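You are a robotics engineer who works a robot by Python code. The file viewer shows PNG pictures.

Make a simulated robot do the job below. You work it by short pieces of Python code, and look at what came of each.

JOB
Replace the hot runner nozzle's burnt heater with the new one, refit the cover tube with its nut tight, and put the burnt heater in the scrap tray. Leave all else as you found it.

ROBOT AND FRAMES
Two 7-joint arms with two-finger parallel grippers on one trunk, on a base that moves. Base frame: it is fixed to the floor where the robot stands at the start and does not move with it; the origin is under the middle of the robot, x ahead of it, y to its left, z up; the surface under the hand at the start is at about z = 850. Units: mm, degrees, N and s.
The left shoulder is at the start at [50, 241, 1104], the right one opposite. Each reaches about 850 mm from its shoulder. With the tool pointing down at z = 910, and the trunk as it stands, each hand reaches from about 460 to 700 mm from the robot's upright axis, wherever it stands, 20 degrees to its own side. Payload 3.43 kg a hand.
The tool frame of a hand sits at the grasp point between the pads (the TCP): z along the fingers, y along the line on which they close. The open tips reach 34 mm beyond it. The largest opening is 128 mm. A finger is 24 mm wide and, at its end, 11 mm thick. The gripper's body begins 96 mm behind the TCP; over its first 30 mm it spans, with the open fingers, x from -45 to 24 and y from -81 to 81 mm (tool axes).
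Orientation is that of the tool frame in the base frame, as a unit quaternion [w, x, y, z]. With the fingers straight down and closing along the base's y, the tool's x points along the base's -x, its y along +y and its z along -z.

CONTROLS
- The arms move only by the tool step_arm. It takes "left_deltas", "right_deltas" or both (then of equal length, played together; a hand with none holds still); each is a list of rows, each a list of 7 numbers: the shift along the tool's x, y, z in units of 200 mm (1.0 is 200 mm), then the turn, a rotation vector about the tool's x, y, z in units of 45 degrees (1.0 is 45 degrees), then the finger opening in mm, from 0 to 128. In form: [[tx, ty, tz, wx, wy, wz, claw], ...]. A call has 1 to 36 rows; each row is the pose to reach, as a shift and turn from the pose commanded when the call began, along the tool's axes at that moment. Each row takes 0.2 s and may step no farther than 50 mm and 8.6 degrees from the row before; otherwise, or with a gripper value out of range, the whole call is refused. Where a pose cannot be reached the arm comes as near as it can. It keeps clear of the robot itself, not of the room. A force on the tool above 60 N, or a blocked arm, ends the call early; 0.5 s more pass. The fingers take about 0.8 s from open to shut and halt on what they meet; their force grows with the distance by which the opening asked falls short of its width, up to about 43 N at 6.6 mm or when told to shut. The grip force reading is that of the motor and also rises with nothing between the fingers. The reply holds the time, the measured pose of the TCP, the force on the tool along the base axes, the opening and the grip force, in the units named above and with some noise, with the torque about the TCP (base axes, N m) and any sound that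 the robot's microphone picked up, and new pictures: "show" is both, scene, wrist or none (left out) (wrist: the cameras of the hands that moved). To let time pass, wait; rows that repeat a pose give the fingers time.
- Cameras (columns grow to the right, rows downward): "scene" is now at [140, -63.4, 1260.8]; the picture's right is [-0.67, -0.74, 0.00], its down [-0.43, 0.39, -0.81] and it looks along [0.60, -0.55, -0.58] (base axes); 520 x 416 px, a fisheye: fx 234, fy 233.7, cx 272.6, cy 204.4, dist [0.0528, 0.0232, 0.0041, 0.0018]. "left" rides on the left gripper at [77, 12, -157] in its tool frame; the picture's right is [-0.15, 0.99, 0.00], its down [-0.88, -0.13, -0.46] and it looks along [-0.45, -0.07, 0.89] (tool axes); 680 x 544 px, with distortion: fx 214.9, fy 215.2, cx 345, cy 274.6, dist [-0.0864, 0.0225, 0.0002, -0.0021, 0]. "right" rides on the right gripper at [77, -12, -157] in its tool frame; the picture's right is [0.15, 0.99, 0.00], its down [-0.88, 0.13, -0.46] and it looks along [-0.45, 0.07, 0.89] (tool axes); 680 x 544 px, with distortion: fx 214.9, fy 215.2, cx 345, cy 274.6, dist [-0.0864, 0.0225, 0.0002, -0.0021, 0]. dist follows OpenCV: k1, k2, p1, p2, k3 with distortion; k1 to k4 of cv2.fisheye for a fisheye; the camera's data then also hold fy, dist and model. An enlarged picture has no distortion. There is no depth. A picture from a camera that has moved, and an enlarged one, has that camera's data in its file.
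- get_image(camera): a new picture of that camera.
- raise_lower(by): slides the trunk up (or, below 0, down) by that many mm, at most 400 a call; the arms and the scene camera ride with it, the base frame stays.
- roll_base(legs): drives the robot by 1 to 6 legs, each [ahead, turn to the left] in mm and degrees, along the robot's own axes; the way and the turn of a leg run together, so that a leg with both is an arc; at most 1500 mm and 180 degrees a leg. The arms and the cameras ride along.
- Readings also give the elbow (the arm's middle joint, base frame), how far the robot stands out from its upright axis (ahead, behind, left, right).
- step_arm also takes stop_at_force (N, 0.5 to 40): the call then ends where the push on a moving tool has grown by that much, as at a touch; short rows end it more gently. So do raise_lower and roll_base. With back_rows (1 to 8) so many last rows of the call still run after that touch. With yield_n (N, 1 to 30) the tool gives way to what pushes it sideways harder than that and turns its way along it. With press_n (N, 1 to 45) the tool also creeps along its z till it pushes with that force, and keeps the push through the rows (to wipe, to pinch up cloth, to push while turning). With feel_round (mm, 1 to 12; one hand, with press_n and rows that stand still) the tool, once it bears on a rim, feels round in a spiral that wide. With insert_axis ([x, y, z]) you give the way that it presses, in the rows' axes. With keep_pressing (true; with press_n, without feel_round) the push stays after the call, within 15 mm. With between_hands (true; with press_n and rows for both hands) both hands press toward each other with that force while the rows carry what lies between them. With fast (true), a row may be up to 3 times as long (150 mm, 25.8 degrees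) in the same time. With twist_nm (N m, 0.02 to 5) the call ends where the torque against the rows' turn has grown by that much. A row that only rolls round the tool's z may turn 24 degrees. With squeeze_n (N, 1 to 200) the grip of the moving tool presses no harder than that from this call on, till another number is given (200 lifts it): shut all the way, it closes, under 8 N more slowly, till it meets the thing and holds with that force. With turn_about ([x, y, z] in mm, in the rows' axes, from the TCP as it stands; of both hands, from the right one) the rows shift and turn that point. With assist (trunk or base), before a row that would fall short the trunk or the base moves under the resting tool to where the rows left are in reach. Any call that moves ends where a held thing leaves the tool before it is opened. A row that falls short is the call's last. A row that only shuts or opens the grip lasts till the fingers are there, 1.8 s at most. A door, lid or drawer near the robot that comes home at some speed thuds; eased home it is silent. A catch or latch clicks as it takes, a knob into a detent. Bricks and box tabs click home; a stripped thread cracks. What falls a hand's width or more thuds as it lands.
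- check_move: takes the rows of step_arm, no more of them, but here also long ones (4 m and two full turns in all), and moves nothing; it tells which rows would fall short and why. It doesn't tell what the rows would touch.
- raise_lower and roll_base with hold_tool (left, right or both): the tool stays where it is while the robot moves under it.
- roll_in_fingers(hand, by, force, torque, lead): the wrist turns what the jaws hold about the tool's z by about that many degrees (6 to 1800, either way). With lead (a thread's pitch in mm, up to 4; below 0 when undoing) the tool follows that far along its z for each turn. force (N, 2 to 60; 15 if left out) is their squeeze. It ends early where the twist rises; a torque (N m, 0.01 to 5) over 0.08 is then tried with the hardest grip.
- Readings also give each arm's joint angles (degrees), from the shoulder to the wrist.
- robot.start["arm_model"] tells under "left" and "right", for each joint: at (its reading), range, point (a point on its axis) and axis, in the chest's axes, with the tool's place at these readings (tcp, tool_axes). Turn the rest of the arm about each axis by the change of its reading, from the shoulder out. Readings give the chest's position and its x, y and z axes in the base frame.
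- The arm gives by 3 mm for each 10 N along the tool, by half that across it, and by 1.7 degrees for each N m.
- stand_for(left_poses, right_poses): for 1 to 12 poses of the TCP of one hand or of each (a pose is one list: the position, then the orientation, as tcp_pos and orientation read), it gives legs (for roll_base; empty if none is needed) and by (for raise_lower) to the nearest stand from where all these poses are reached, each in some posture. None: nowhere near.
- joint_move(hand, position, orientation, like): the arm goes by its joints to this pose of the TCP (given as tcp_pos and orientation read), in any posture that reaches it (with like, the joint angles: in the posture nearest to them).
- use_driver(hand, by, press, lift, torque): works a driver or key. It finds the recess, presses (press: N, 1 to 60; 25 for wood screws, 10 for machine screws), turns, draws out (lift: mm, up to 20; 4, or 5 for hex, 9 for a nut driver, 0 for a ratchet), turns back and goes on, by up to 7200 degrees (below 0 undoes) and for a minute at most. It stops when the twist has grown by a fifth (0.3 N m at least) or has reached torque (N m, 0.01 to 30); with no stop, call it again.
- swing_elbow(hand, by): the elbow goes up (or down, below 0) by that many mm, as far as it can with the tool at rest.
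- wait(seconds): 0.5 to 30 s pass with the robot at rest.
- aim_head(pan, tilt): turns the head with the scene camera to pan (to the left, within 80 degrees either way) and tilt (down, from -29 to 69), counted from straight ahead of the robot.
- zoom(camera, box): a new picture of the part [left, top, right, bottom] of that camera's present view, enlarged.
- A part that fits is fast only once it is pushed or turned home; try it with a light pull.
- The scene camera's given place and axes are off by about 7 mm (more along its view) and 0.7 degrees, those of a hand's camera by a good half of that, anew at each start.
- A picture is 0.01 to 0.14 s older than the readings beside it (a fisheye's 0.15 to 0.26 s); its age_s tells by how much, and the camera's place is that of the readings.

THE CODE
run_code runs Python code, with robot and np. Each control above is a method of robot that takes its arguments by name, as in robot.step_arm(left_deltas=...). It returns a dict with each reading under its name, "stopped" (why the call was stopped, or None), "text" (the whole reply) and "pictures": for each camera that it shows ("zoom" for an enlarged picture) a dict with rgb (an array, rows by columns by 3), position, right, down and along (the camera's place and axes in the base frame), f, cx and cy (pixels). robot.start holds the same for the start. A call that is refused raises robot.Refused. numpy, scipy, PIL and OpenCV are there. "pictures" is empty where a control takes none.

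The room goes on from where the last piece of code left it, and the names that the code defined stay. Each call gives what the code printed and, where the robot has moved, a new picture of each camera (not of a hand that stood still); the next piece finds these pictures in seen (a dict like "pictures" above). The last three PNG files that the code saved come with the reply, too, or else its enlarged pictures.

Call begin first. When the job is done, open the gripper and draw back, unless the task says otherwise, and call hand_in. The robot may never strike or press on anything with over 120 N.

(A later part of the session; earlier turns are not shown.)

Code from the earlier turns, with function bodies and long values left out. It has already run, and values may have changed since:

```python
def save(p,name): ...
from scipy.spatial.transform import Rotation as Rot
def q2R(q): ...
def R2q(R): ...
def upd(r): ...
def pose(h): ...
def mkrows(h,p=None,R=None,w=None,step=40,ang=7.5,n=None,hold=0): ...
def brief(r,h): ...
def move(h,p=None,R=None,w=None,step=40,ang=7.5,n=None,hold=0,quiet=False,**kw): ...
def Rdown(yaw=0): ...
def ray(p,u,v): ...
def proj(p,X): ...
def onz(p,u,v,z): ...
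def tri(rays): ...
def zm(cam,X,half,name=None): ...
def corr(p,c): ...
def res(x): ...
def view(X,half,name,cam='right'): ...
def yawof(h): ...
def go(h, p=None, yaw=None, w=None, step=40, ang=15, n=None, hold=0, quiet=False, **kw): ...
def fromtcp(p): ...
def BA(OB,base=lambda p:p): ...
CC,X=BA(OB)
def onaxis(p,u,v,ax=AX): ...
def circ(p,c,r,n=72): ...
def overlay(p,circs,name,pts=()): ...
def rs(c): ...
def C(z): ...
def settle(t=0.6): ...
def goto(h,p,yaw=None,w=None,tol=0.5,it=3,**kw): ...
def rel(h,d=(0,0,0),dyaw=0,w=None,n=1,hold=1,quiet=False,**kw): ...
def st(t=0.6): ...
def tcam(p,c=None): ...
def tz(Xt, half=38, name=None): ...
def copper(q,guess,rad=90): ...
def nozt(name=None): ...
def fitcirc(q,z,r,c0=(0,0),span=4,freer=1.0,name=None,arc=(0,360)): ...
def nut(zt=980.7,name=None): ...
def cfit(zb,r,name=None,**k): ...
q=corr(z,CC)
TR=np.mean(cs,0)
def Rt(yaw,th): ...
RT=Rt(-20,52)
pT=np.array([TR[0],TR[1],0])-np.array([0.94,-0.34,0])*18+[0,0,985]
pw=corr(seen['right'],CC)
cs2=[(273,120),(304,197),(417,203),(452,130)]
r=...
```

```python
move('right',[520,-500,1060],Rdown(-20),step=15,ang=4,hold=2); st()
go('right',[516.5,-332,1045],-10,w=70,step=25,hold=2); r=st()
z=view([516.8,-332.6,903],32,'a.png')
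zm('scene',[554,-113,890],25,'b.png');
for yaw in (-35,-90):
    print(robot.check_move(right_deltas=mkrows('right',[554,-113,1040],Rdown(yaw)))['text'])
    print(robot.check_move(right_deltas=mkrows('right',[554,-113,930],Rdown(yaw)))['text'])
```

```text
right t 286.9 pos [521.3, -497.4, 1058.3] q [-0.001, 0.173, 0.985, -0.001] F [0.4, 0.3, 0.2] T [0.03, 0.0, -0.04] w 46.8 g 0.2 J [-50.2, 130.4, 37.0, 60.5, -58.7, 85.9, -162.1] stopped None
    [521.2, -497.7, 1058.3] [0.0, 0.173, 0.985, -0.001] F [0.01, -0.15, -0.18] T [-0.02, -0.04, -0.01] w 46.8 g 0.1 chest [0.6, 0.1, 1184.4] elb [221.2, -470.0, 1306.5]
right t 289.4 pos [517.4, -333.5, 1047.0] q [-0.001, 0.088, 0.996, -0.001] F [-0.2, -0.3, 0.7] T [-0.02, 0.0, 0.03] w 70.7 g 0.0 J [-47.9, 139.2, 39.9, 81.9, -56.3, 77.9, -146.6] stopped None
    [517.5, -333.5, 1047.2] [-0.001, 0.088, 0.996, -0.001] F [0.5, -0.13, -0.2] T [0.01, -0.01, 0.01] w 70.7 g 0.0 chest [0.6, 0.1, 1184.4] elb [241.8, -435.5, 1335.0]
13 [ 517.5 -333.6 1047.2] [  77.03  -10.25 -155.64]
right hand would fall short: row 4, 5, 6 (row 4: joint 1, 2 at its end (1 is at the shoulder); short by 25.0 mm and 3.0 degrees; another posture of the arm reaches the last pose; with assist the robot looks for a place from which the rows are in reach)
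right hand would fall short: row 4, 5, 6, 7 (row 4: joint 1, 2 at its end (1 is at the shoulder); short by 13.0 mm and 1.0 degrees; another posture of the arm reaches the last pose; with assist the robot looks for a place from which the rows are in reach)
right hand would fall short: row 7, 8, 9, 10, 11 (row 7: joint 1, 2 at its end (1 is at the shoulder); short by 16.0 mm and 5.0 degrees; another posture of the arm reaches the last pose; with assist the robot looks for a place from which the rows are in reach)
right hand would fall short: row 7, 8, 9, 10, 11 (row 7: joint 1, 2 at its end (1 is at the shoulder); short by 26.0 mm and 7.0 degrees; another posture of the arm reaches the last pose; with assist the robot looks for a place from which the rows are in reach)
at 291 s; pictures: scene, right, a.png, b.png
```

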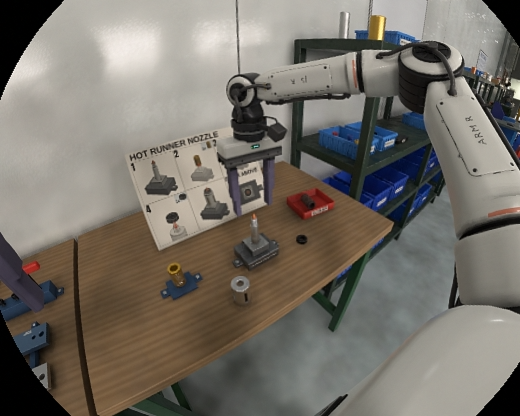

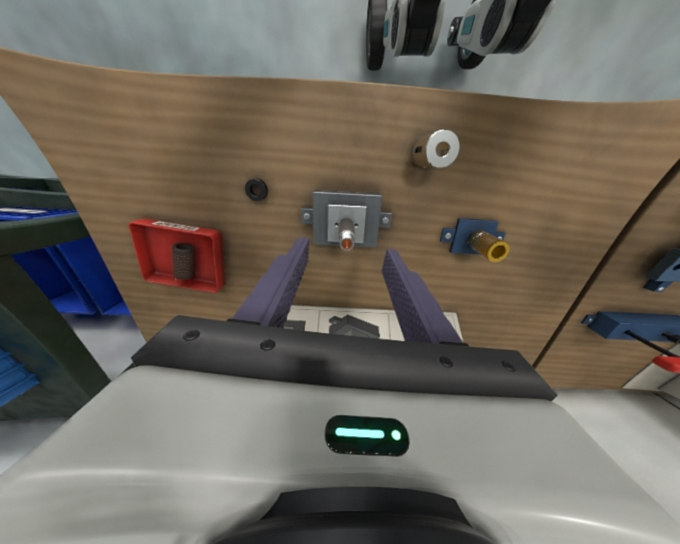

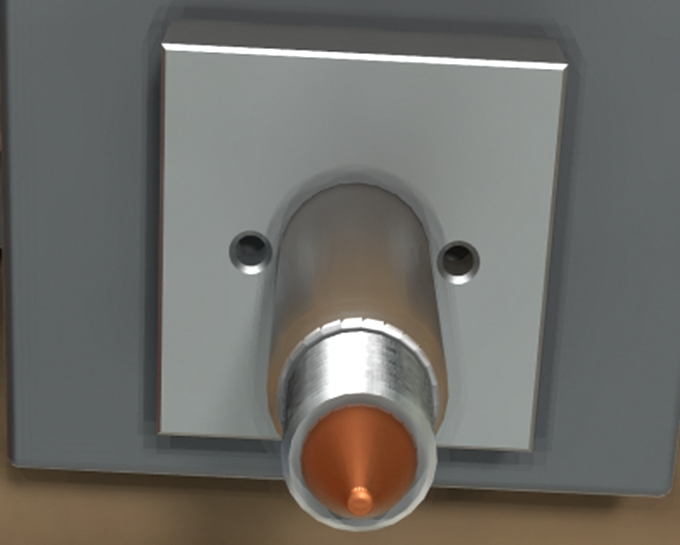

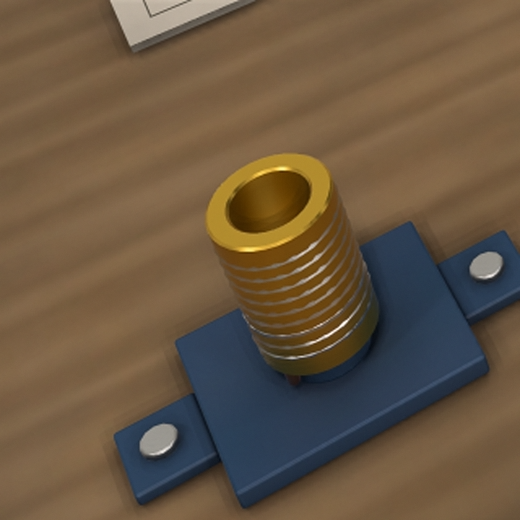

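```python
q=corr(z,CC); h1=onz(q,250,252,903); h2=onz(q,458,262,903); d=h2-h1
print(h1,h2,(h1+h2)/2,np.linalg.norm(d),np.degrees(np.arctan2(d[1],d[0])))
d=onz(q,566,68,903)-onz(q,163,48,903); print('edge',np.degrees(np.arctan2(d[1],d[0])),np.linalg.norm(d))
print('chamfer dia',np.linalg.norm(onz(q,229,251,903)-onz(q,272,253,903)),'hole',np.linalg.norm(onz(q,236,251,902)-onz(q,265,252,902)))
go('right',[517,-333,1085],-35,hold=2); st()
for a in (8,12,15):
    Rz=Rot.from_euler('z',-a,degrees=True).as_matrix()
    for zz in (1085,930):
        print(a,zz,robot.check_move(right_deltas=mkrows('right',Rz@np.array([554,-113,zz]),Rdown(-35)))['text'][:90])
```

```text
[ 515.88 -345.44  903.  ] [ 517.99 -317.66  903.  ] [ 516.94 -331.55  903.  ] 27.860552804918623 85.65002682481055
edge 85.674659518025 51.848470602577436
chamfer dia 5.747419680459596 hole 3.8876275324275666
right t 292.1 pos [515.4, -332.9, 1082.5] q [0.001, 0.3, 0.954, 0.0] F [-0.6, -0.3, -0.7] T [0.02, 0.01, 0.02] w 70.7 g 0.1 J [-44.4, 139.8, 40.8, 79.9, -54.4, 82.4, -122.6] stopped None
    [515.4, -332.7, 1082.6] [0.001, 0.3, 0.954, 0.001] F [-0.27, -0.06, -0.12] T [0.0, 0.0, 0.02] w 70.7 g 0.1 chest [-1.6, -0.3, 1182.3] elb [235.2, -434.3, 1347.4]
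8 1085 right hand would fall short: row 4 (row 4: joint 1, 2 at its end (1 is at the shoulder); s
8 930 right hand would fall short: row 5, 6 (row 5: joint 1, 2 at its end (1 is at the shoulder)
12 1085 every row is in reach
12 930 every row is in reach
15 1085 every row is in reach
15 930 every row is in reach
at 293 s; pictures: scene, right
```

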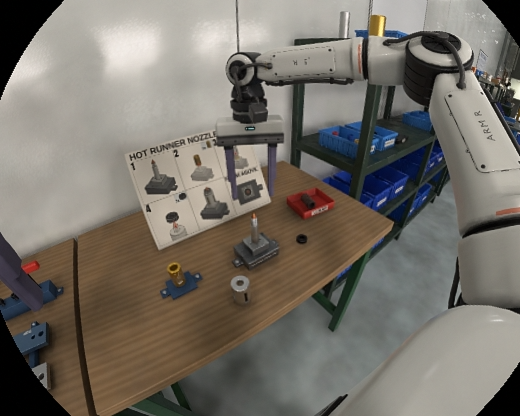

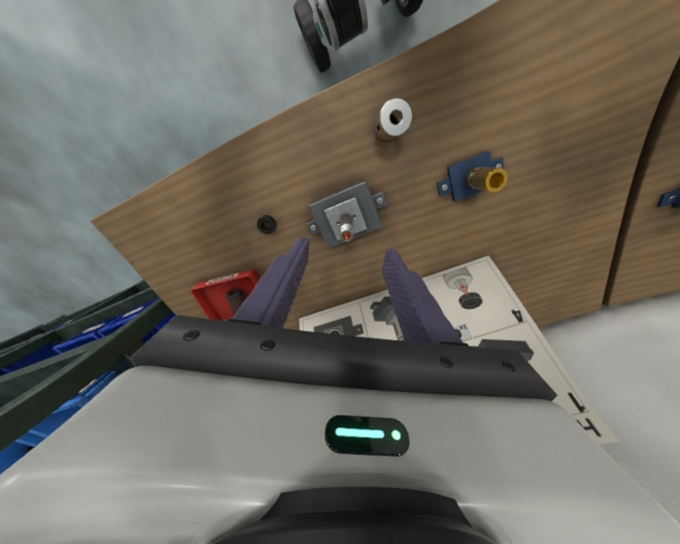

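```python
go('right',[470,-310,1085],-35,hold=2); st()
r=upd(robot.roll_base(legs=[[0,16]])); print(r['stopped'],r['robot x, y, heading']); st()
r=upd(robot.aim_head(pan=-45,tilt=38))
HN=np.array([554.3,-113.])
go('right',[540,-125,1030],-35,w=60,step=20,hold=2); r=st(); print(r['right_joint angles'])
z=view([*HN,900],36,'a.png')
zm('scene',[554,-113,890],25,'b.png');
```

```text
right t 293.6 pos [469.1, -311.8, 1087.8] q [0.002, 0.3, 0.954, 0.0] F [0.5, 0.0, -0.8] T [0.02, 0.04, -0.01] w 70.7 g 0.0 J [-37.3, 136.0, 39.3, 93.4, -55.4, 81.1, -115.0] stopped None
    [469.0, -311.8, 1087.8] [0.0, 0.3, 0.954, 0.001] F [0.33, -0.16, -0.02] T [0.03, 0.01, 0.0] w 70.7 g 0.0 chest [-1.6, -0.3, 1182.3] elb [203.4, -448.2, 1356.1]
None [-0.1, 1.9, 15.7]
    [536.8, -173.4, 1086.5] [0.0, 0.167, 0.986, 0.0] F [0.28, 0.31, -0.24] T [-0.01, -0.05, -0.02] w 70.7 g 0.0 chest [-1.6, -0.3, 1182.3] elb [317.5, -373.0, 1358.2]
right t 298.8 pos [541.0, -127.8, 1030.3] q [0.0, 0.302, 0.953, -0.001] F [0.2, 0.8, -0.9] T [0.0, 0.01, 0.0] w 60.2 g 0.1 J [-46.1, 141.7, 40.7, 94.0, -56.6, 72.4, -93.7] stopped None
    [541.0, -127.7, 1030.2] [0.0, 0.301, 0.954, 0.0] F [0.04, -0.25, 0.07] T [0.0, -0.03, 0.04] w 60.2 g 0.0 chest [-1.6, -0.3, 1182.7] elb [347.1, -347.1, 1343.7]
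[-46.1, 141.7, 40.7, 94.0, -56.6, 72.4, -93.8]
14 [ 541.  -127.7 1030.3] [  77.73  -10.88 -155.8 ]
at 300 s; pictures: scene, right, left, a.png, b.png
```

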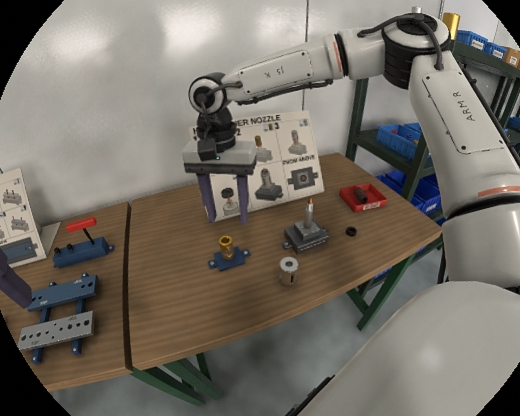

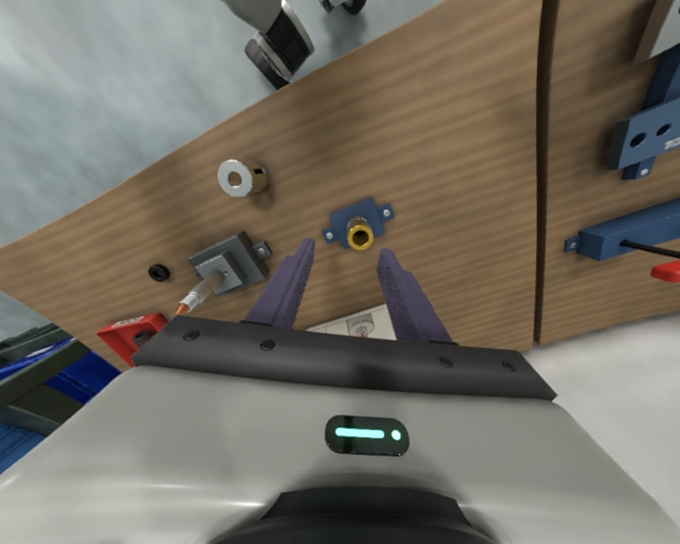

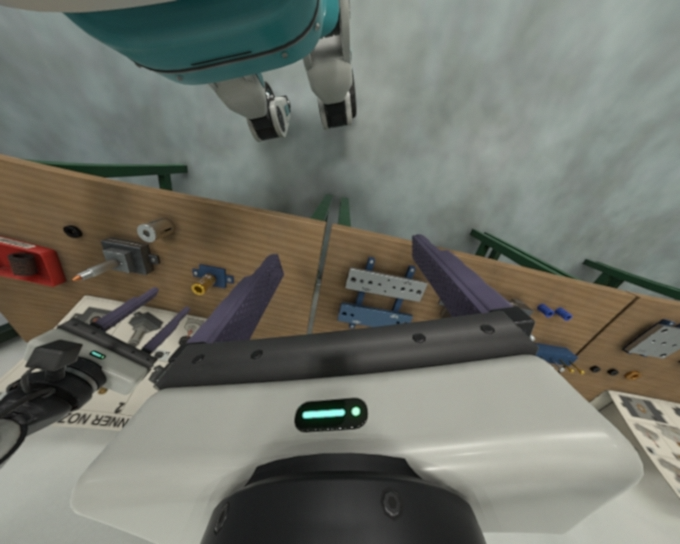

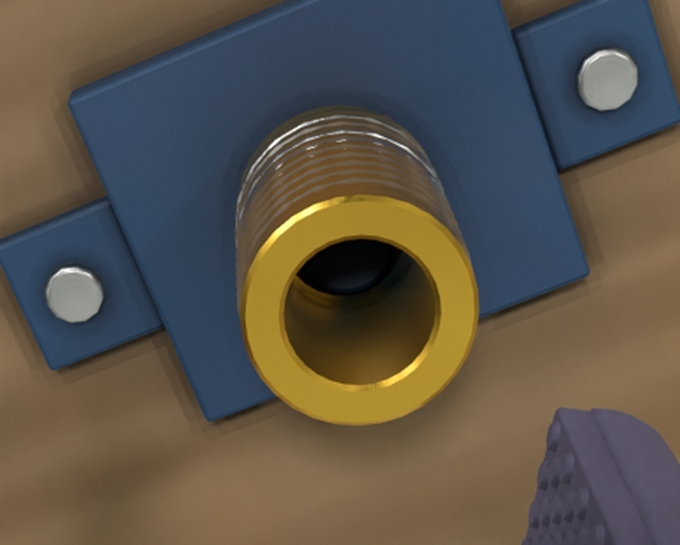

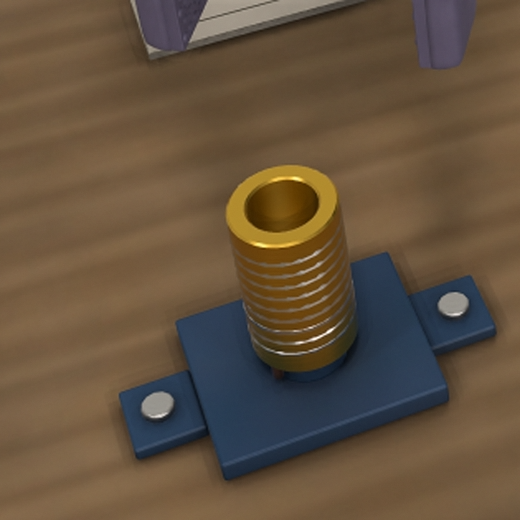

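```python
c=cfit(924.5,16.0,span=2.5,c0=tuple((pose('right')[1].T@(np.array([*HN,924.5])-pose('right')[0]))[:2]))
go('right',[554.3,-113,975],5,w=50,step=12,hold=2); r=st(); print(r['right_joint angles'])
c=cfit(924.5,16.0,'a.png',span=4)
r=rel('right',pose('right')[1]@np.array([c[0],c[1],0])+[0,0,932.5-pose('right')[0][2]],n=12,stop_at_force=4); st()
c=cfit(924.5,16.0,'b.png',span=3)
zm('scene',[554,-113,900],25,'c.png');
```

```text
circle in tool [-3.35 18.33 16.39] 0.707 base [ 554.26 -114.62  924.5 ]
right t 301.9 pos [553.1, -108.8, 973.7] q [-0.001, -0.045, 0.999, 0.0] F [-0.8, 0.0, -1.3] T [-0.02, 0.0, 0.04] w 50.3 g 0.1 J [-56.7, 142.8, 45.1, 91.4, -62.4, 68.5, -131.1] stopped None
    [553.0, -109.1, 973.5] [-0.001, -0.044, 0.999, 0.0] F [-0.42, 0.18, -0.34] T [0.04, 0.01, 0.0] w 50.3 g 0.0 chest [-1.6, -0.3, 1182.7] elb [373.1, -330.2, 1312.1]
[-56.7, 142.8, 45.0, 91.5, -62.4, 68.5, -131.0]
circle in tool [ 4.28 -1.84 16.03] 0.333 base [ 548.8  -111.31  924.51]
right t 305.3 pos [549.9, -111.1, 935.9] q [-0.002, -0.044, 0.999, 0.0] F [0.2, -0.3, -0.3] T [-0.01, 0.03, -0.03] w 50.3 g 0.1 J [-60.8, 142.6, 44.1, 92.7, -65.7, 64.0, -129.2] stopped None
    [550.1, -111.0, 936.2] [-0.001, -0.044, 0.999, 0.0] F [0.02, -0.26, -0.09] T [0.03, -0.02, 0.0] w 50.3 g 0.1 chest [1.3, -1.1, 1182.7] elb [381.0, -326.2, 1294.2]
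circle in tool [ 0.3  -4.64 15.59] 0.477 base [ 550.18 -115.65  924.5 ]
at 306 s; pictures: scene, right, a.png, b.png, c.png
```

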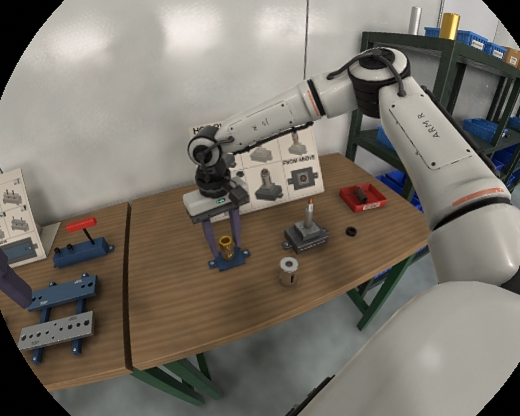

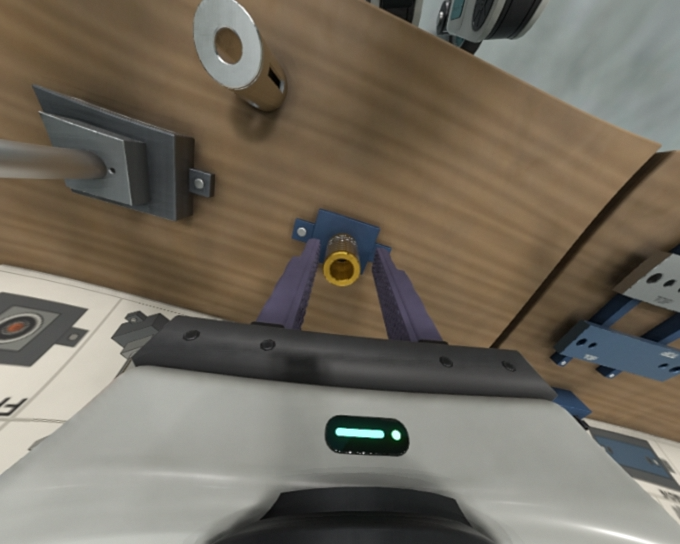

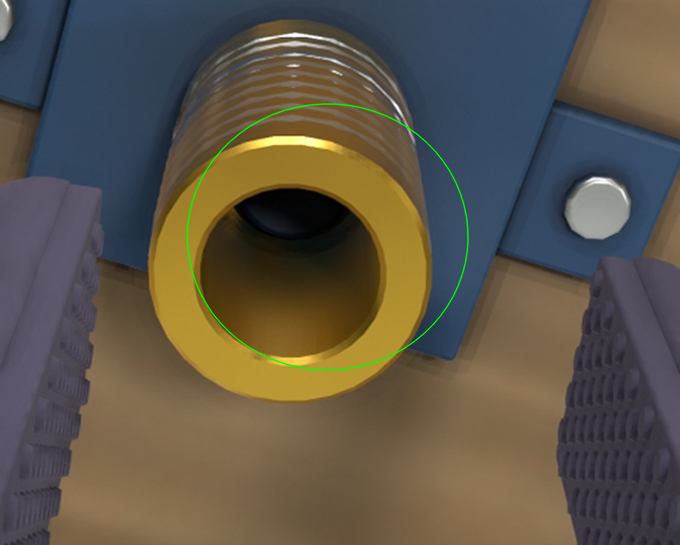

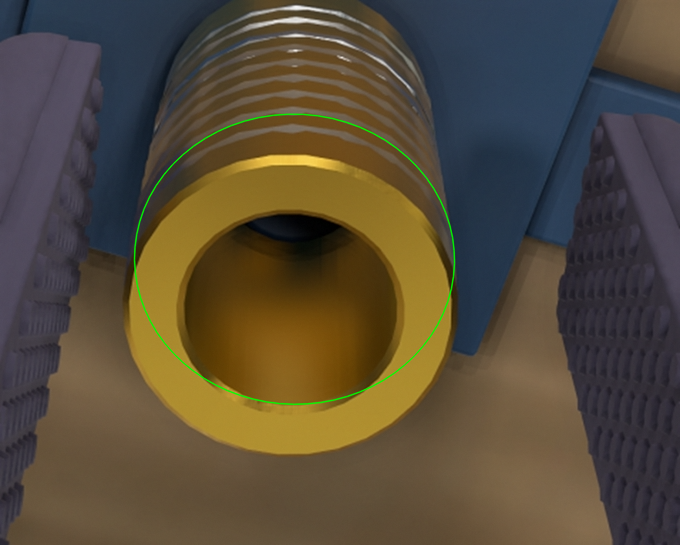

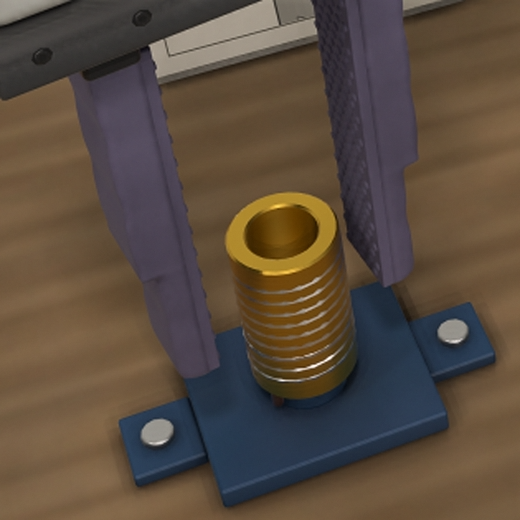

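```python
c=cfit(925.5,16.0,'a.png',span=3,c0=(-4,-5))
r=rel('right',pose('right')[1]@np.array([c[0],c[1],0])+[0,0,933.5-pose('right')[0][2]],n=5,stop_at_force=4); st()
c=cfit(925.5,16.0,'b.png',span=4)
```

```text
circle in tool [-4.84 -4.45 15.96] 0.655 base [ 555.3  -115.    925.49]
right t 307.3 pos [555.5, -115.8, 931.8] q [-0.002, -0.044, 0.999, 0.0] F [-0.2, -0.9, -0.5] T [0.01, 0.01, 0.02] w 50.3 g 0.1 J [-61.5, 142.3, 43.9, 91.5, -65.7, 63.9, -130.6] stopped None
    [555.6, -115.7, 932.0] [-0.001, -0.044, 0.999, 0.0] F [-0.45, 0.11, 0.14] T [0.02, -0.01, -0.01] w 50.3 g 0.2 chest [1.3, -1.1, 1182.7] elb [383.7, -329.1, 1291.2]
circle in tool [ 1.41  1.41 16.35] 0.716 base [ 554.06 -114.42  925.5 ]
at 308 s; pictures: scene, right, a.png, b.png
```

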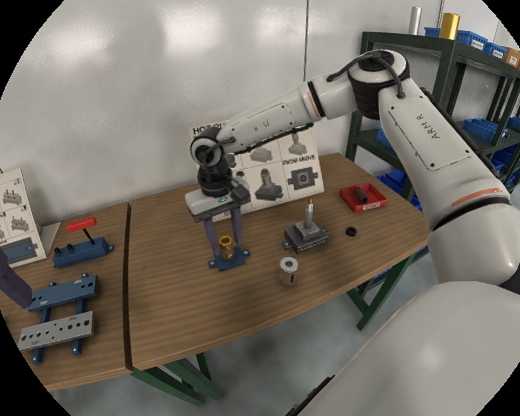

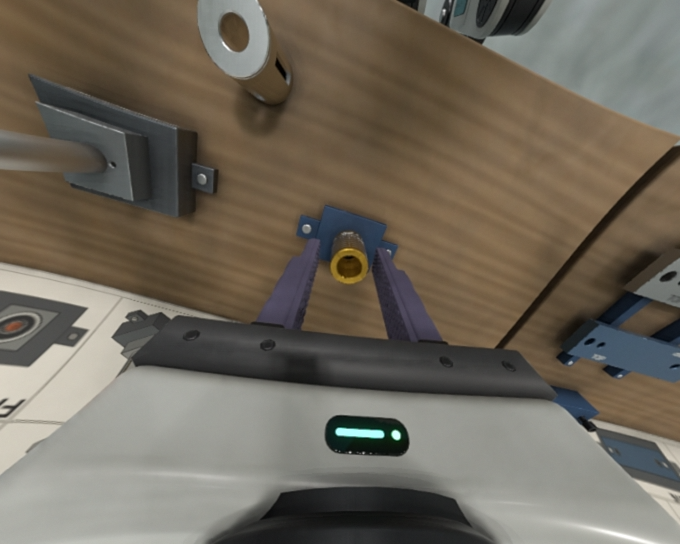

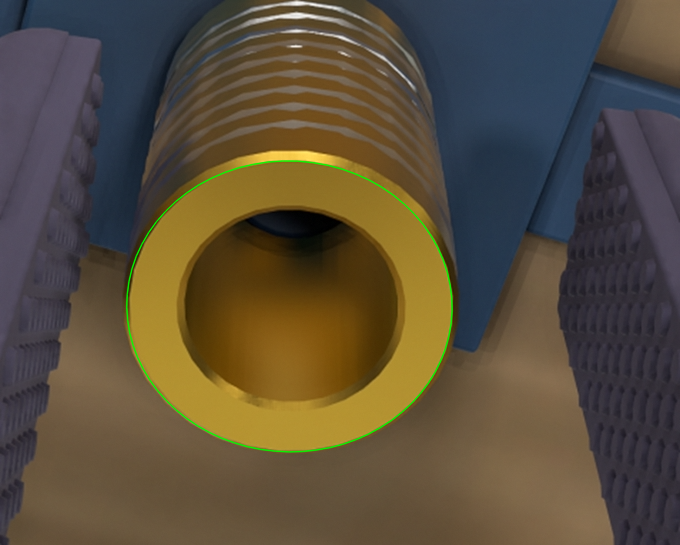

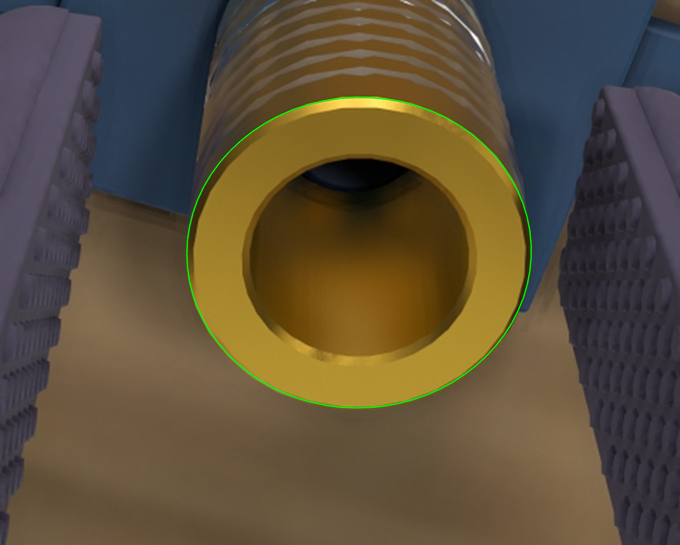

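```python
rel('right',pose('right')[1]@np.array([1.5,1.2,-1]),n=2); st()
c=cfit(925.5,16.2,span=3)
rel('right',w=0,hold=1,squeeze_n=30); st()
NEWG=pose('right')[0].copy()
r=rel('right',[0,0,50],n=20,stop_at_force=12); st()
q=tz([0,0,8],38); print(fitcirc(q,7,16.2,span=3,name='a.png'))
zm('scene',[554,-113,935],25,'c.png');
```

```text
right t 308.7 pos [552.2, -115.8, 931.4] q [-0.001, -0.044, 0.999, 0.0] F [-0.4, 0.1, -0.4] T [0.0, 0.03, -0.02] w 50.3 g 0.0 J [-61.2, 142.3, 43.9, 92.0, -65.8, 63.8, -130.0] stopped None
    [552.2, -115.6, 931.5] [-0.001, -0.044, 0.999, 0.0] F [-0.07, 0.2, 0.18] T [-0.01, 0.0, -0.04] w 50.3 g 0.0 chest [1.3, -1.1, 1182.7] elb [381.7, -329.9, 1294.9]
circle in tool [-0.42 -0.18 16.29] 0.718 base [ 552.62 -115.74  925.5 ]
right t 311.3 pos [552.2, -115.6, 931.5] q [-0.001, -0.044, 0.999, 0.0] F [0.5, 0.9, 0.2] T [0.01, 0.0, -0.01] w 31.4 g 25.4 J [-61.2, 142.4, 43.9, 92.0, -65.8, 63.8, -130.0] stopped None
    [552.2, -115.5, 931.5] [-0.001, -0.044, 0.999, 0.0] F [-0.39, 0.2, 0.02] T [-0.03, 0.01, 0.02] w 31.4 g 25.2 chest [1.3, -1.1, 1182.7] elb [378.6, -330.0, 1293.7]
right t 316.3 pos [553.4, -115.0, 981.5] q [-0.002, -0.044, 0.999, 0.0] F [-0.2, 0.1, -2.7] T [0.0, 0.04, -0.02] w 31.4 g 25.6 J [-55.8, 141.8, 45.2, 91.5, -62.3, 69.7, -131.7] stopped None
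    [553.4, -115.0, 981.4] [-0.002, -0.044, 0.999, 0.0] F [-0.11, 0.52, -2.2] T [0.01, 0.01, -0.05] w 31.4 g 25.3 chest [1.5, -1.1, 1182.7] elb [371.2, -332.9, 1312.8]
(array([-1.04, -0.35, 16.46]), np.float64(0.706))
at 317 s; pictures: scene, right, a.png, c.png
```

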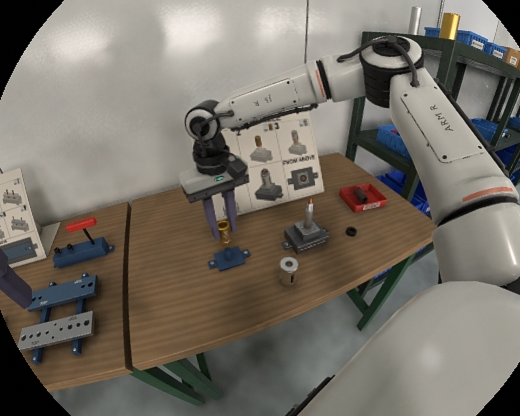

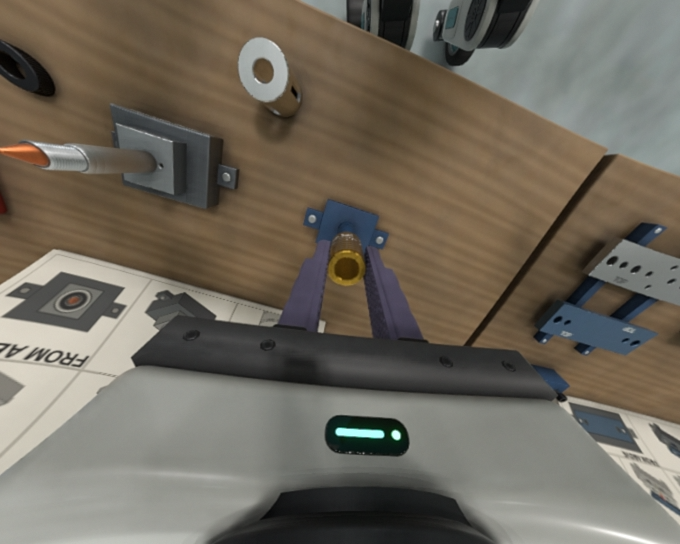

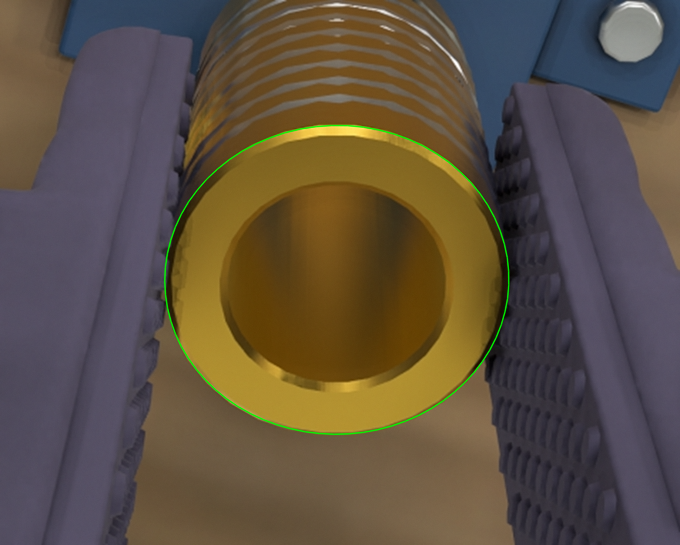

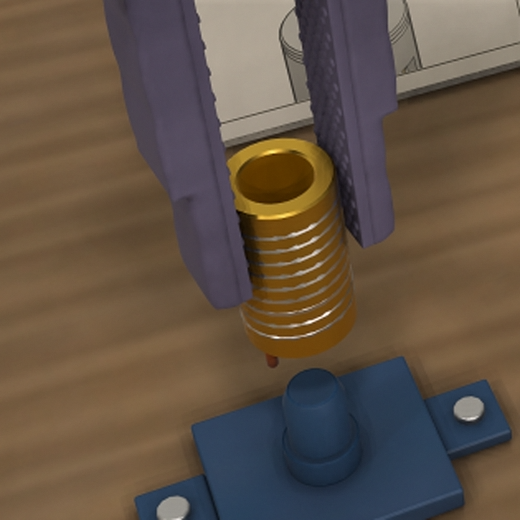

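```python
go('right',[540,-130,1100],5,step=20,hold=2); st()
PV=[]
for yaw,nm in ((25,'a.png'),(-45,'b.png')):
    go('right',[470,-200,1150],yaw,step=20,hold=2); st()
    tp,tR=pose('right'); zz=zm('scene',tp+[0,0,-45],24,nm); PV.append((zz,tp,tR,yawof('right')))
    print(yawof('right'),zz['position'],zz['f'])
```

```text
right t 318.8 pos [539.5, -129.5, 1102.0] q [0.002, -0.044, 0.999, -0.002] F [-0.7, -0.2, -1.3] T [0.05, 0.01, -0.03] w 31.4 g 25.9 J [-43.2, 139.9, 49.0, 89.6, -56.2, 84.7, -134.3] stopped None
    [539.6, -129.5, 1101.6] [0.002, -0.043, 0.999, -0.001] F [-0.09, -0.12, -2.02] T [0.03, 0.03, 0.0] w 31.4 g 25.9 chest [1.5, -1.1, 1182.9] elb [334.4, -352.4, 1354.0]
right t 321.2 pos [470.7, -202.5, 1147.8] q [-0.001, -0.217, 0.976, 0.003] F [0.0, 0.6, -2.0] T [0.0, 0.02, -0.04] w 31.4 g 25.5 J [-30.2, 123.6, 50.8, 102.9, -58.1, 97.1, -151.8] stopped None
    [470.6, -202.6, 1147.7] [0.0, -0.217, 0.976, 0.003] F [0.16, -0.11, -2.04] T [0.01, 0.02, -0.03] w 31.4 g 25.6 chest [1.4, -1.2, 1182.7] elb [281.1, -429.3, 1336.0]
25.070265274803198 [ 148.4  -26.6 1335.9] 1939.8
right t 324.3 pos [470.6, -200.1, 1151.4] q [0.0, 0.385, 0.923, -0.002] F [0.8, -0.2, -2.5] T [0.0, -0.01, 0.03] w 31.4 g 25.6 J [-23.0, 128.9, 40.3, 102.6, -53.2, 92.2, -84.6] stopped None
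    [470.6, -200.1, 1151.5] [0.0, 0.382, 0.924, -0.002] F [-0.51, -0.34, -2.3] T [0.0, -0.02, -0.01] w 31.4 g 25.8 chest [1.5, -1.1, 1182.7] elb [265.3, -418.0, 1363.5]
-44.92251329507124 [ 148.4  -26.5 1335.9] 1939.8
at 325 s; pictures: scene, right, a.png, b.png
```

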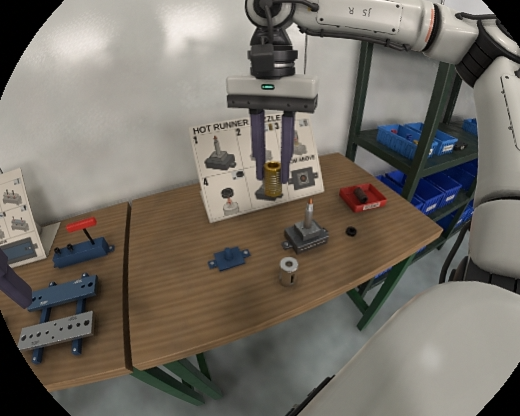

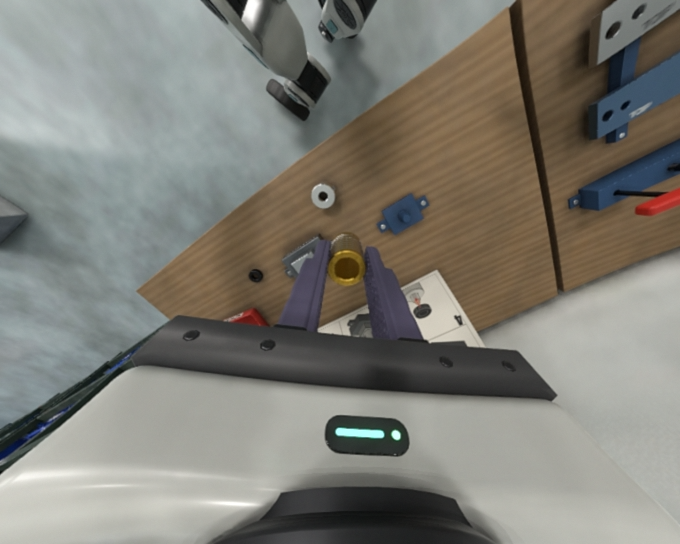

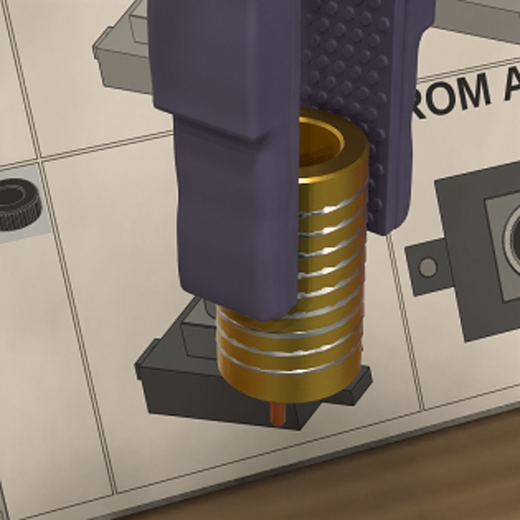

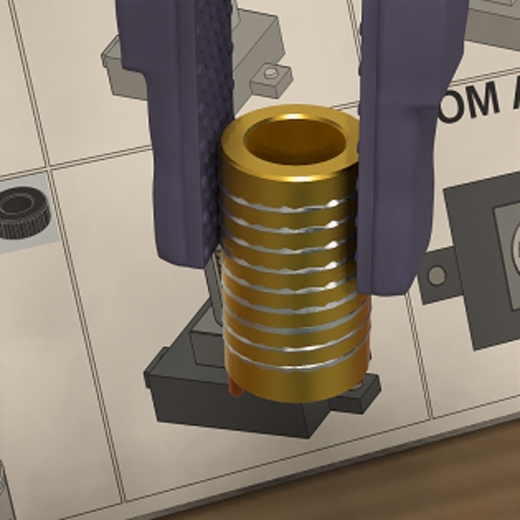

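```python
def pinaz(zz,L,R,Pn_,tp):
    az=lambda uv:np.arctan2(*ray(zz,*uv)[1][[1,0]])
    aL,aR,aP=az(L),az(R),az(Pn_); ac=(aL+aR)/2; D=16/np.sin(abs(aL-aR)/2)
    dl=aP-ac; th=np.arcsin(np.clip(D*np.sin(dl)/14,-1,1))-dl
    return np.degrees(ac)+180-np.degrees(th),D,np.linalg.norm((tp-zz['position'])[:2])
a=pinaz(PV[0][0],(218,365),(361,362),(278,418),PV[0][1]); print(a,a[0]-PV[0][3])
for yaw,nm in ((0,'a.png'),(38,'b.png')):
    go('right',[470,-200,1150],yaw,step=20,hold=2); st()
    tp,tR=pose('right'); zz=zm('scene',tp+[0,0,-50],18,nm); PV.append((zz,tp,tR,yawof('right')))
    print(yawof('right'))
```

```text
(np.float64(140.17856363946382), np.float64(355.0032671537352), np.float64(367.13599660071475)) 115.10829836466061
right t 326.6 pos [469.5, -198.4, 1149.3] q [0.001, 0.001, 1.0, 0.0] F [-0.7, -0.8, -2.3] T [-0.02, 0.02, 0.02] w 31.4 g 25.3 J [-28.0, 125.3, 48.1, 103.4, -56.7, 95.6, -126.6] stopped None
    [469.7, -198.5, 1149.2] [0.001, 0.002, 1.0, 0.0] F [-0.19, -0.29, -2.16] T [-0.03, -0.01, 0.01] w 31.4 g 25.5 chest [-1.6, -0.0, 1182.7] elb [276.9, -428.1, 1344.1]
-0.2291825832945165
right t 328.9 pos [470.3, -200.0, 1151.0] q [0.0, -0.327, 0.945, 0.001] F [-0.1, 0.1, -2.6] T [0.0, 0.03, 0.03] w 31.4 g 25.8 J [-31.0, 123.7, 52.5, 103.1, -58.3, 97.9, -164.0] stopped None
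    [470.3, -200.0, 1151.0] [0.001, -0.327, 0.945, 0.0] F [0.49, -0.16, -1.42] T [-0.03, -0.01, 0.0] w 31.4 g 25.7 chest [-1.6, -0.0, 1182.7] elb [283.2, -431.6, 1334.9]
38.17445359665452
at 330 s; pictures: scene, right, a.png, b.png
```

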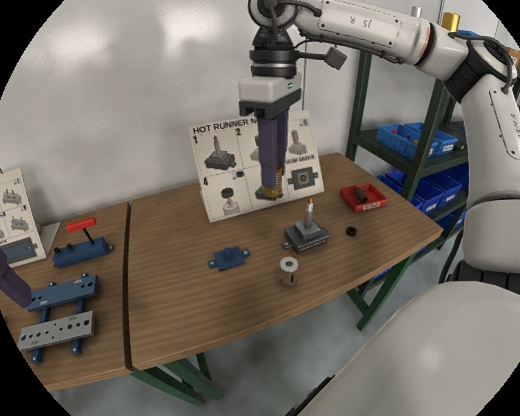

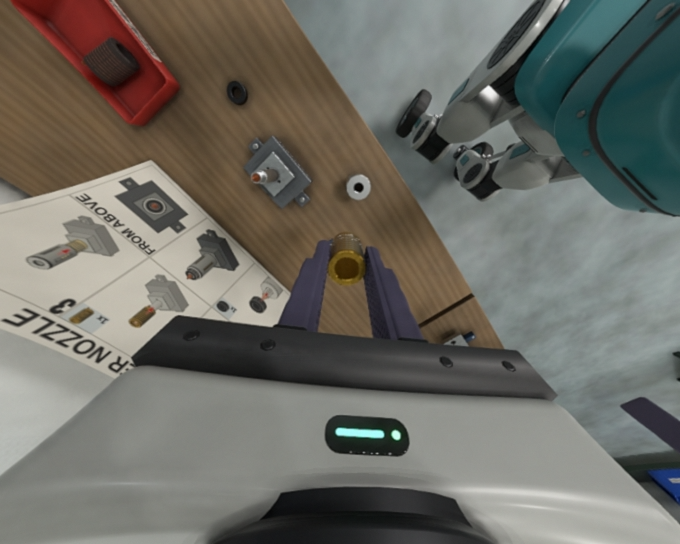

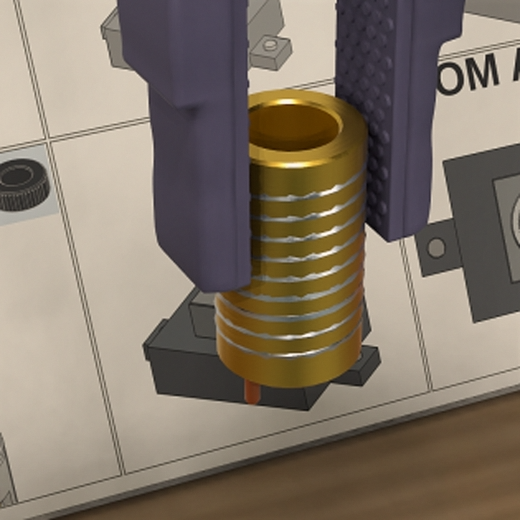

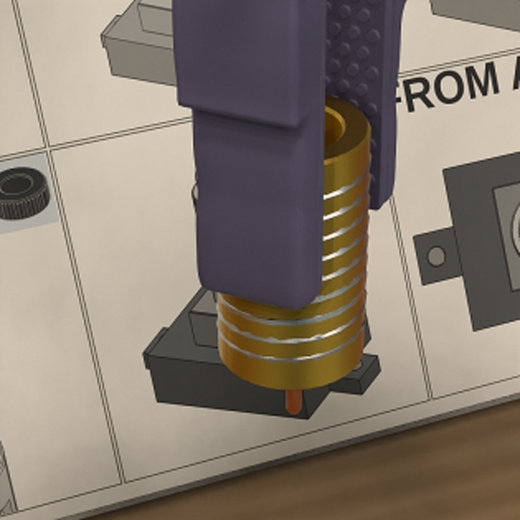

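```python
a=pinaz(PV[2][0],(217,350),(361,348),(252,396),PV[2][1]); print(a,a[0]-PV[2][3])
a=pinaz(PV[3][0],(220,352),(363,350),(293,406),PV[3][1]); print(a,a[0]-PV[3][3])
go('right',[510,-320,1110],-30,step=20,hold=2); st()
go('right',[516.3,-332,1078],-30,step=8,hold=2); r=st(); print(r['right_joint angles'])
tp,tR=pose('right'); q=tz([0,0,tp[2]-903],38,'a.png')
zm('scene',[516.8,-332.6,1010],25,'b.png');
```

```text
(np.float64(115.30835072686119), np.float64(352.0596282864264), np.float64(364.4416139795234)) 115.53753331015571
(np.float64(152.02816324150524), np.float64(355.40385392535126), np.float64(365.67999671844234)) 113.85370964485071
right t 332.4 pos [509.2, -318.5, 1107.1] q [0.001, 0.261, 0.965, 0.0] F [0.8, -0.3, -2.4] T [-0.02, 0.02, 0.05] w 31.4 g 25.9 J [-24.8, 112.0, 38.0, 96.1, -68.9, 98.7, -114.8] stopped None
    [509.2, -318.3, 1107.1] [0.001, 0.26, 0.966, 0.0] F [-0.04, -0.13, -1.9] T [-0.01, -0.02, -0.01] w 31.4 g 25.7 chest [-1.6, -0.1, 1182.7] elb [256.0, -472.5, 1293.5]
right t 334.7 pos [515.2, -332.8, 1079.9] q [0.001, 0.257, 0.966, 0.0] F [0.4, 0.0, -1.7] T [0.0, 0.0, -0.01] w 31.4 g 25.9 J [-27.8, 109.2, 38.0, 95.6, -72.1, 96.8, -117.4] stopped None
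    [515.0, -332.7, 1080.2] [0.001, 0.257, 0.966, 0.0] F [0.01, -0.15, -2.03] T [-0.05, 0.03, -0.01] w 31.4 g 25.9 chest [-1.6, -0.1, 1182.3] elb [254.7, -479.8, 1276.5]
[-27.7, 109.2, 38.0, 95.6, -72.1, 96.8, -117.4]
at 335 s; pictures: scene, right, a.png, b.png
```

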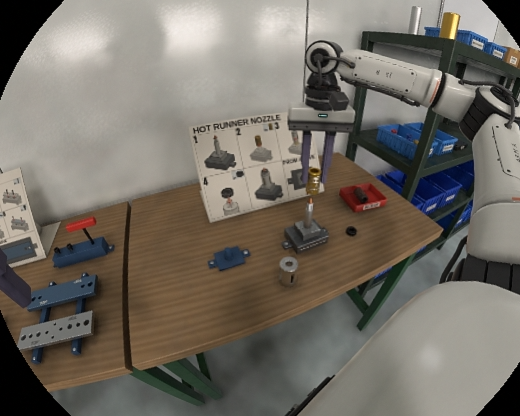

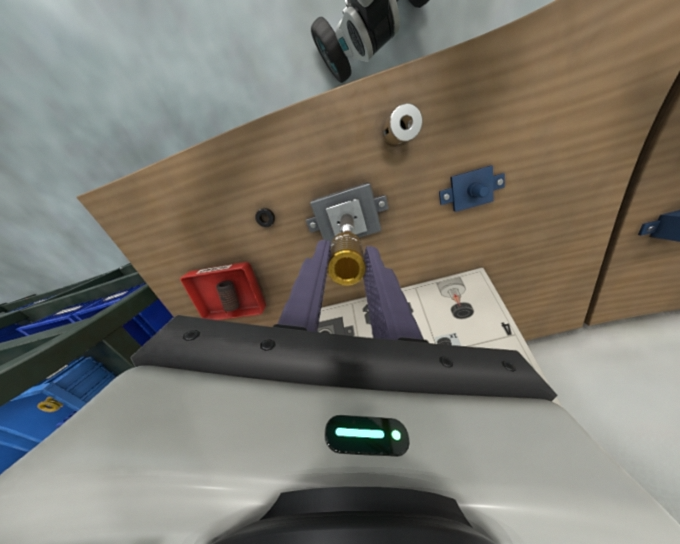

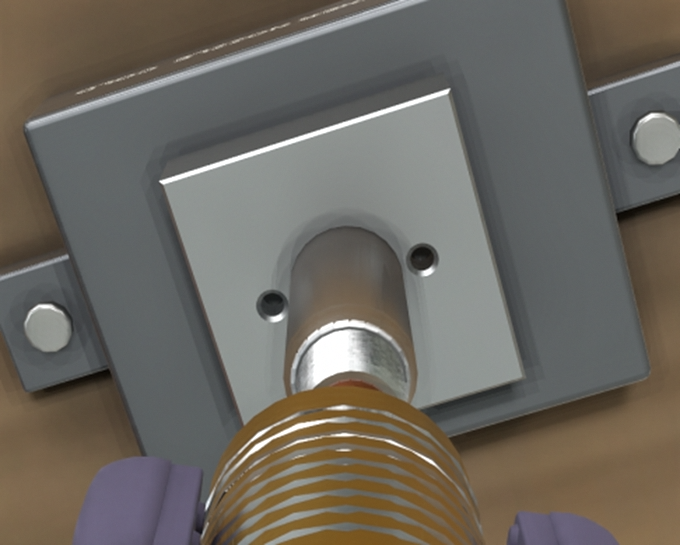

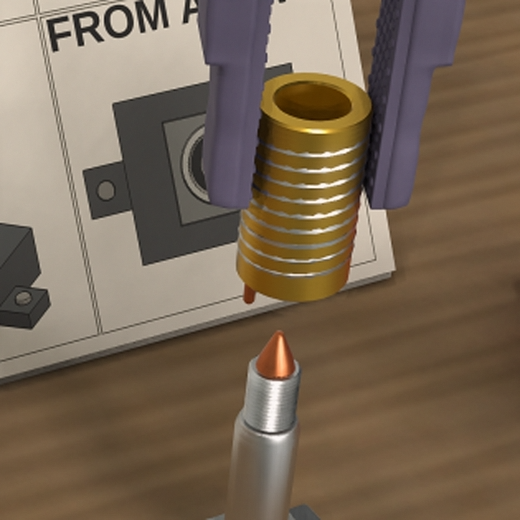

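```python
zz=tp[2]-903
h1=onz(q,272,305,zz); h2=onz(q,422,259,zz); m=(h1+h2)/2; d=tR@(h2-h1)
print('socket mid in tool',m,'sep',np.linalg.norm(d),'az',np.degrees(np.arctan2(d[1],d[0])),'yaw',yawof('right'))
print('foot near edge',onz(q,343,385,61),onz(q,343,385,59.5))
print('shoulder',fitcirc(q,tp[2]-967,8.6,span=3,arc=(-70,70)), 'axis in base',tp+tR@m)
e=tR@np.array([m[0],m[1],0]); print(e)
```

```text
socket mid in tool [ -0.25   1.2  177.2 ] sep 27.790665877549188 az 85.54852084318807 yaw -29.796346014647686
foot near edge [15.24 -2.55 61.  ] [15.68 -2.63 59.5 ]
shoulder (array([0.85, 0.86, 8.93]), np.float64(0.757)) axis in base [ 516.15 -331.87  903.  ]
[0.81 0.92 0.  ]
at 335 s; pictures: none, as the robot has not moved
```

```python
r=rel('right',tR@np.array([1.0,1.3,0])+[0,0,-20],n=5,stop_at_force=5); st()
r=rel('right',[0,0,-45],n=22,stop_at_force=6); st()
tp,tR=pose('right'); q=tz([0,0,tp[2]-903],38,'a.png')
zm('scene',[516.8,-332.6,960],25,'b.png');
```

```text
right t 336.6 pos [516.3, -331.7, 1060.2] q [0.0, 0.257, 0.966, 0.0] F [0.2, -0.2, -1.6] T [0.02, -0.01, -0.03] w 31.4 g 25.4 J [-29.0, 108.3, 36.7, 97.1, -73.4, 94.2, -116.8] stopped None
    [516.3, -331.5, 1060.6] [0.0, 0.257, 0.966, 0.0] F [-0.04, 0.12, -2.4] T [0.0, 0.0, 0.01] w 31.4 g 25.9 chest [-1.6, -0.1, 1182.3] elb [254.6, -481.2, 1270.8]
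right t 342.3 pos [514.3, -332.2, 1014.2] q [0.0, 0.257, 0.966, 0.0] F [-0.7, 0.2, -1.5] T [0.04, 0.05, -0.02] w 31.4 g 25.9 J [-32.3, 106.3, 33.7, 99.9, -76.3, 88.0, -116.0] stopped None
    [514.3, -332.2, 1014.5] [0.0, 0.257, 0.966, 0.0] F [0.14, 0.42, -2.09] T [0.01, 0.0, 0.03] w 31.4 g 25.2 chest [-1.6, -0.1, 1182.3] elb [256.9, -485.2, 1254.9]
at 343 s; pictures: scene, right, a.png, b.png
```

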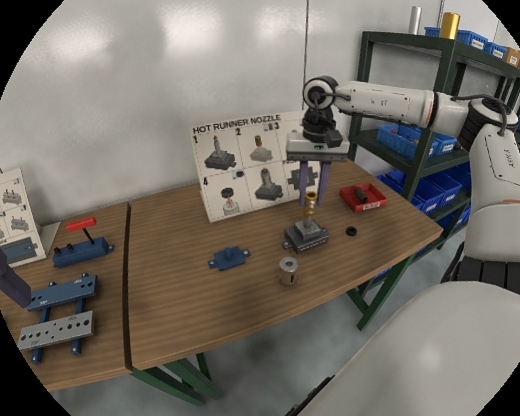

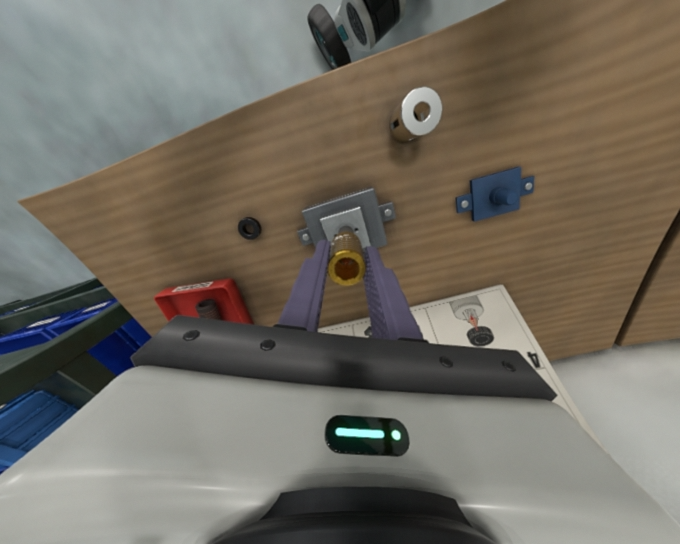

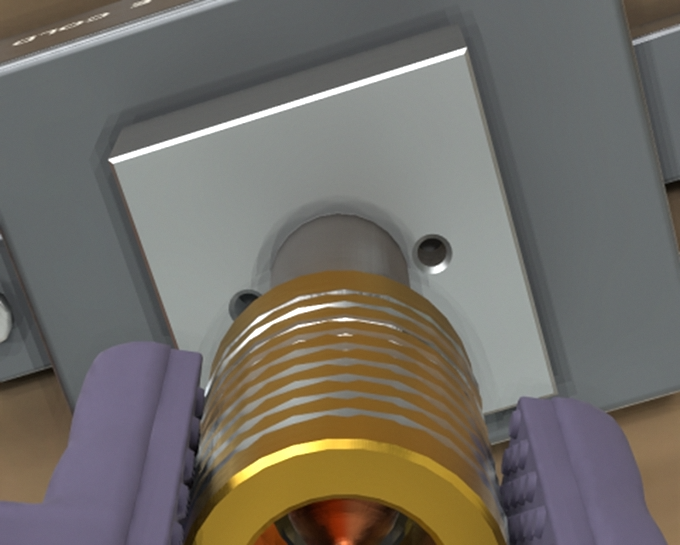

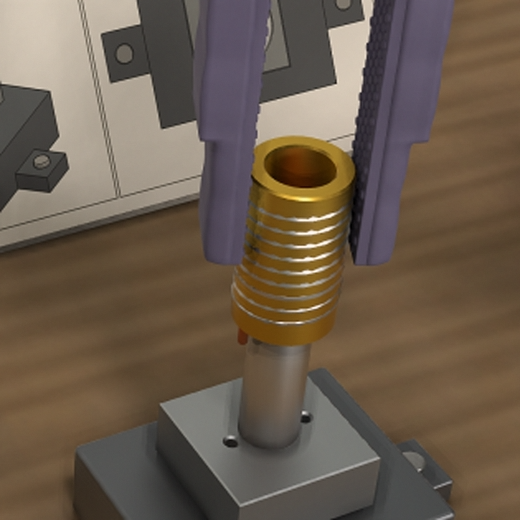

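```python
r=rel('right',[0,0,-38],n=19,stop_at_force=6); st()
tp,tR=pose('right'); q=tz([0,0,tp[2]-903],38,'a.png')
zm('scene',[516.8,-332.6,915],18,'b.png');
```

```text
right t 347.1 pos [515.5, -331.3, 977.4] q [-0.001, 0.257, 0.966, 0.001] F [-3.4, 1.2, -1.1] T [0.06, 0.08, -0.05] w 31.4 g 25.8 J [-35.7, 105.9, 31.5, 100.8, -78.1, 82.6, -115.8] stopped None
    [515.5, -331.3, 977.4] [-0.001, 0.257, 0.966, 0.001] F [-2.85, 1.49, -0.94] T [0.06, 0.05, 0.0] w 31.4 g 25.8 chest [-2.0, 0.1, 1182.3] elb [259.3, -485.6, 1252.1]
at 348 s; pictures: scene, right, a.png, b.png
```

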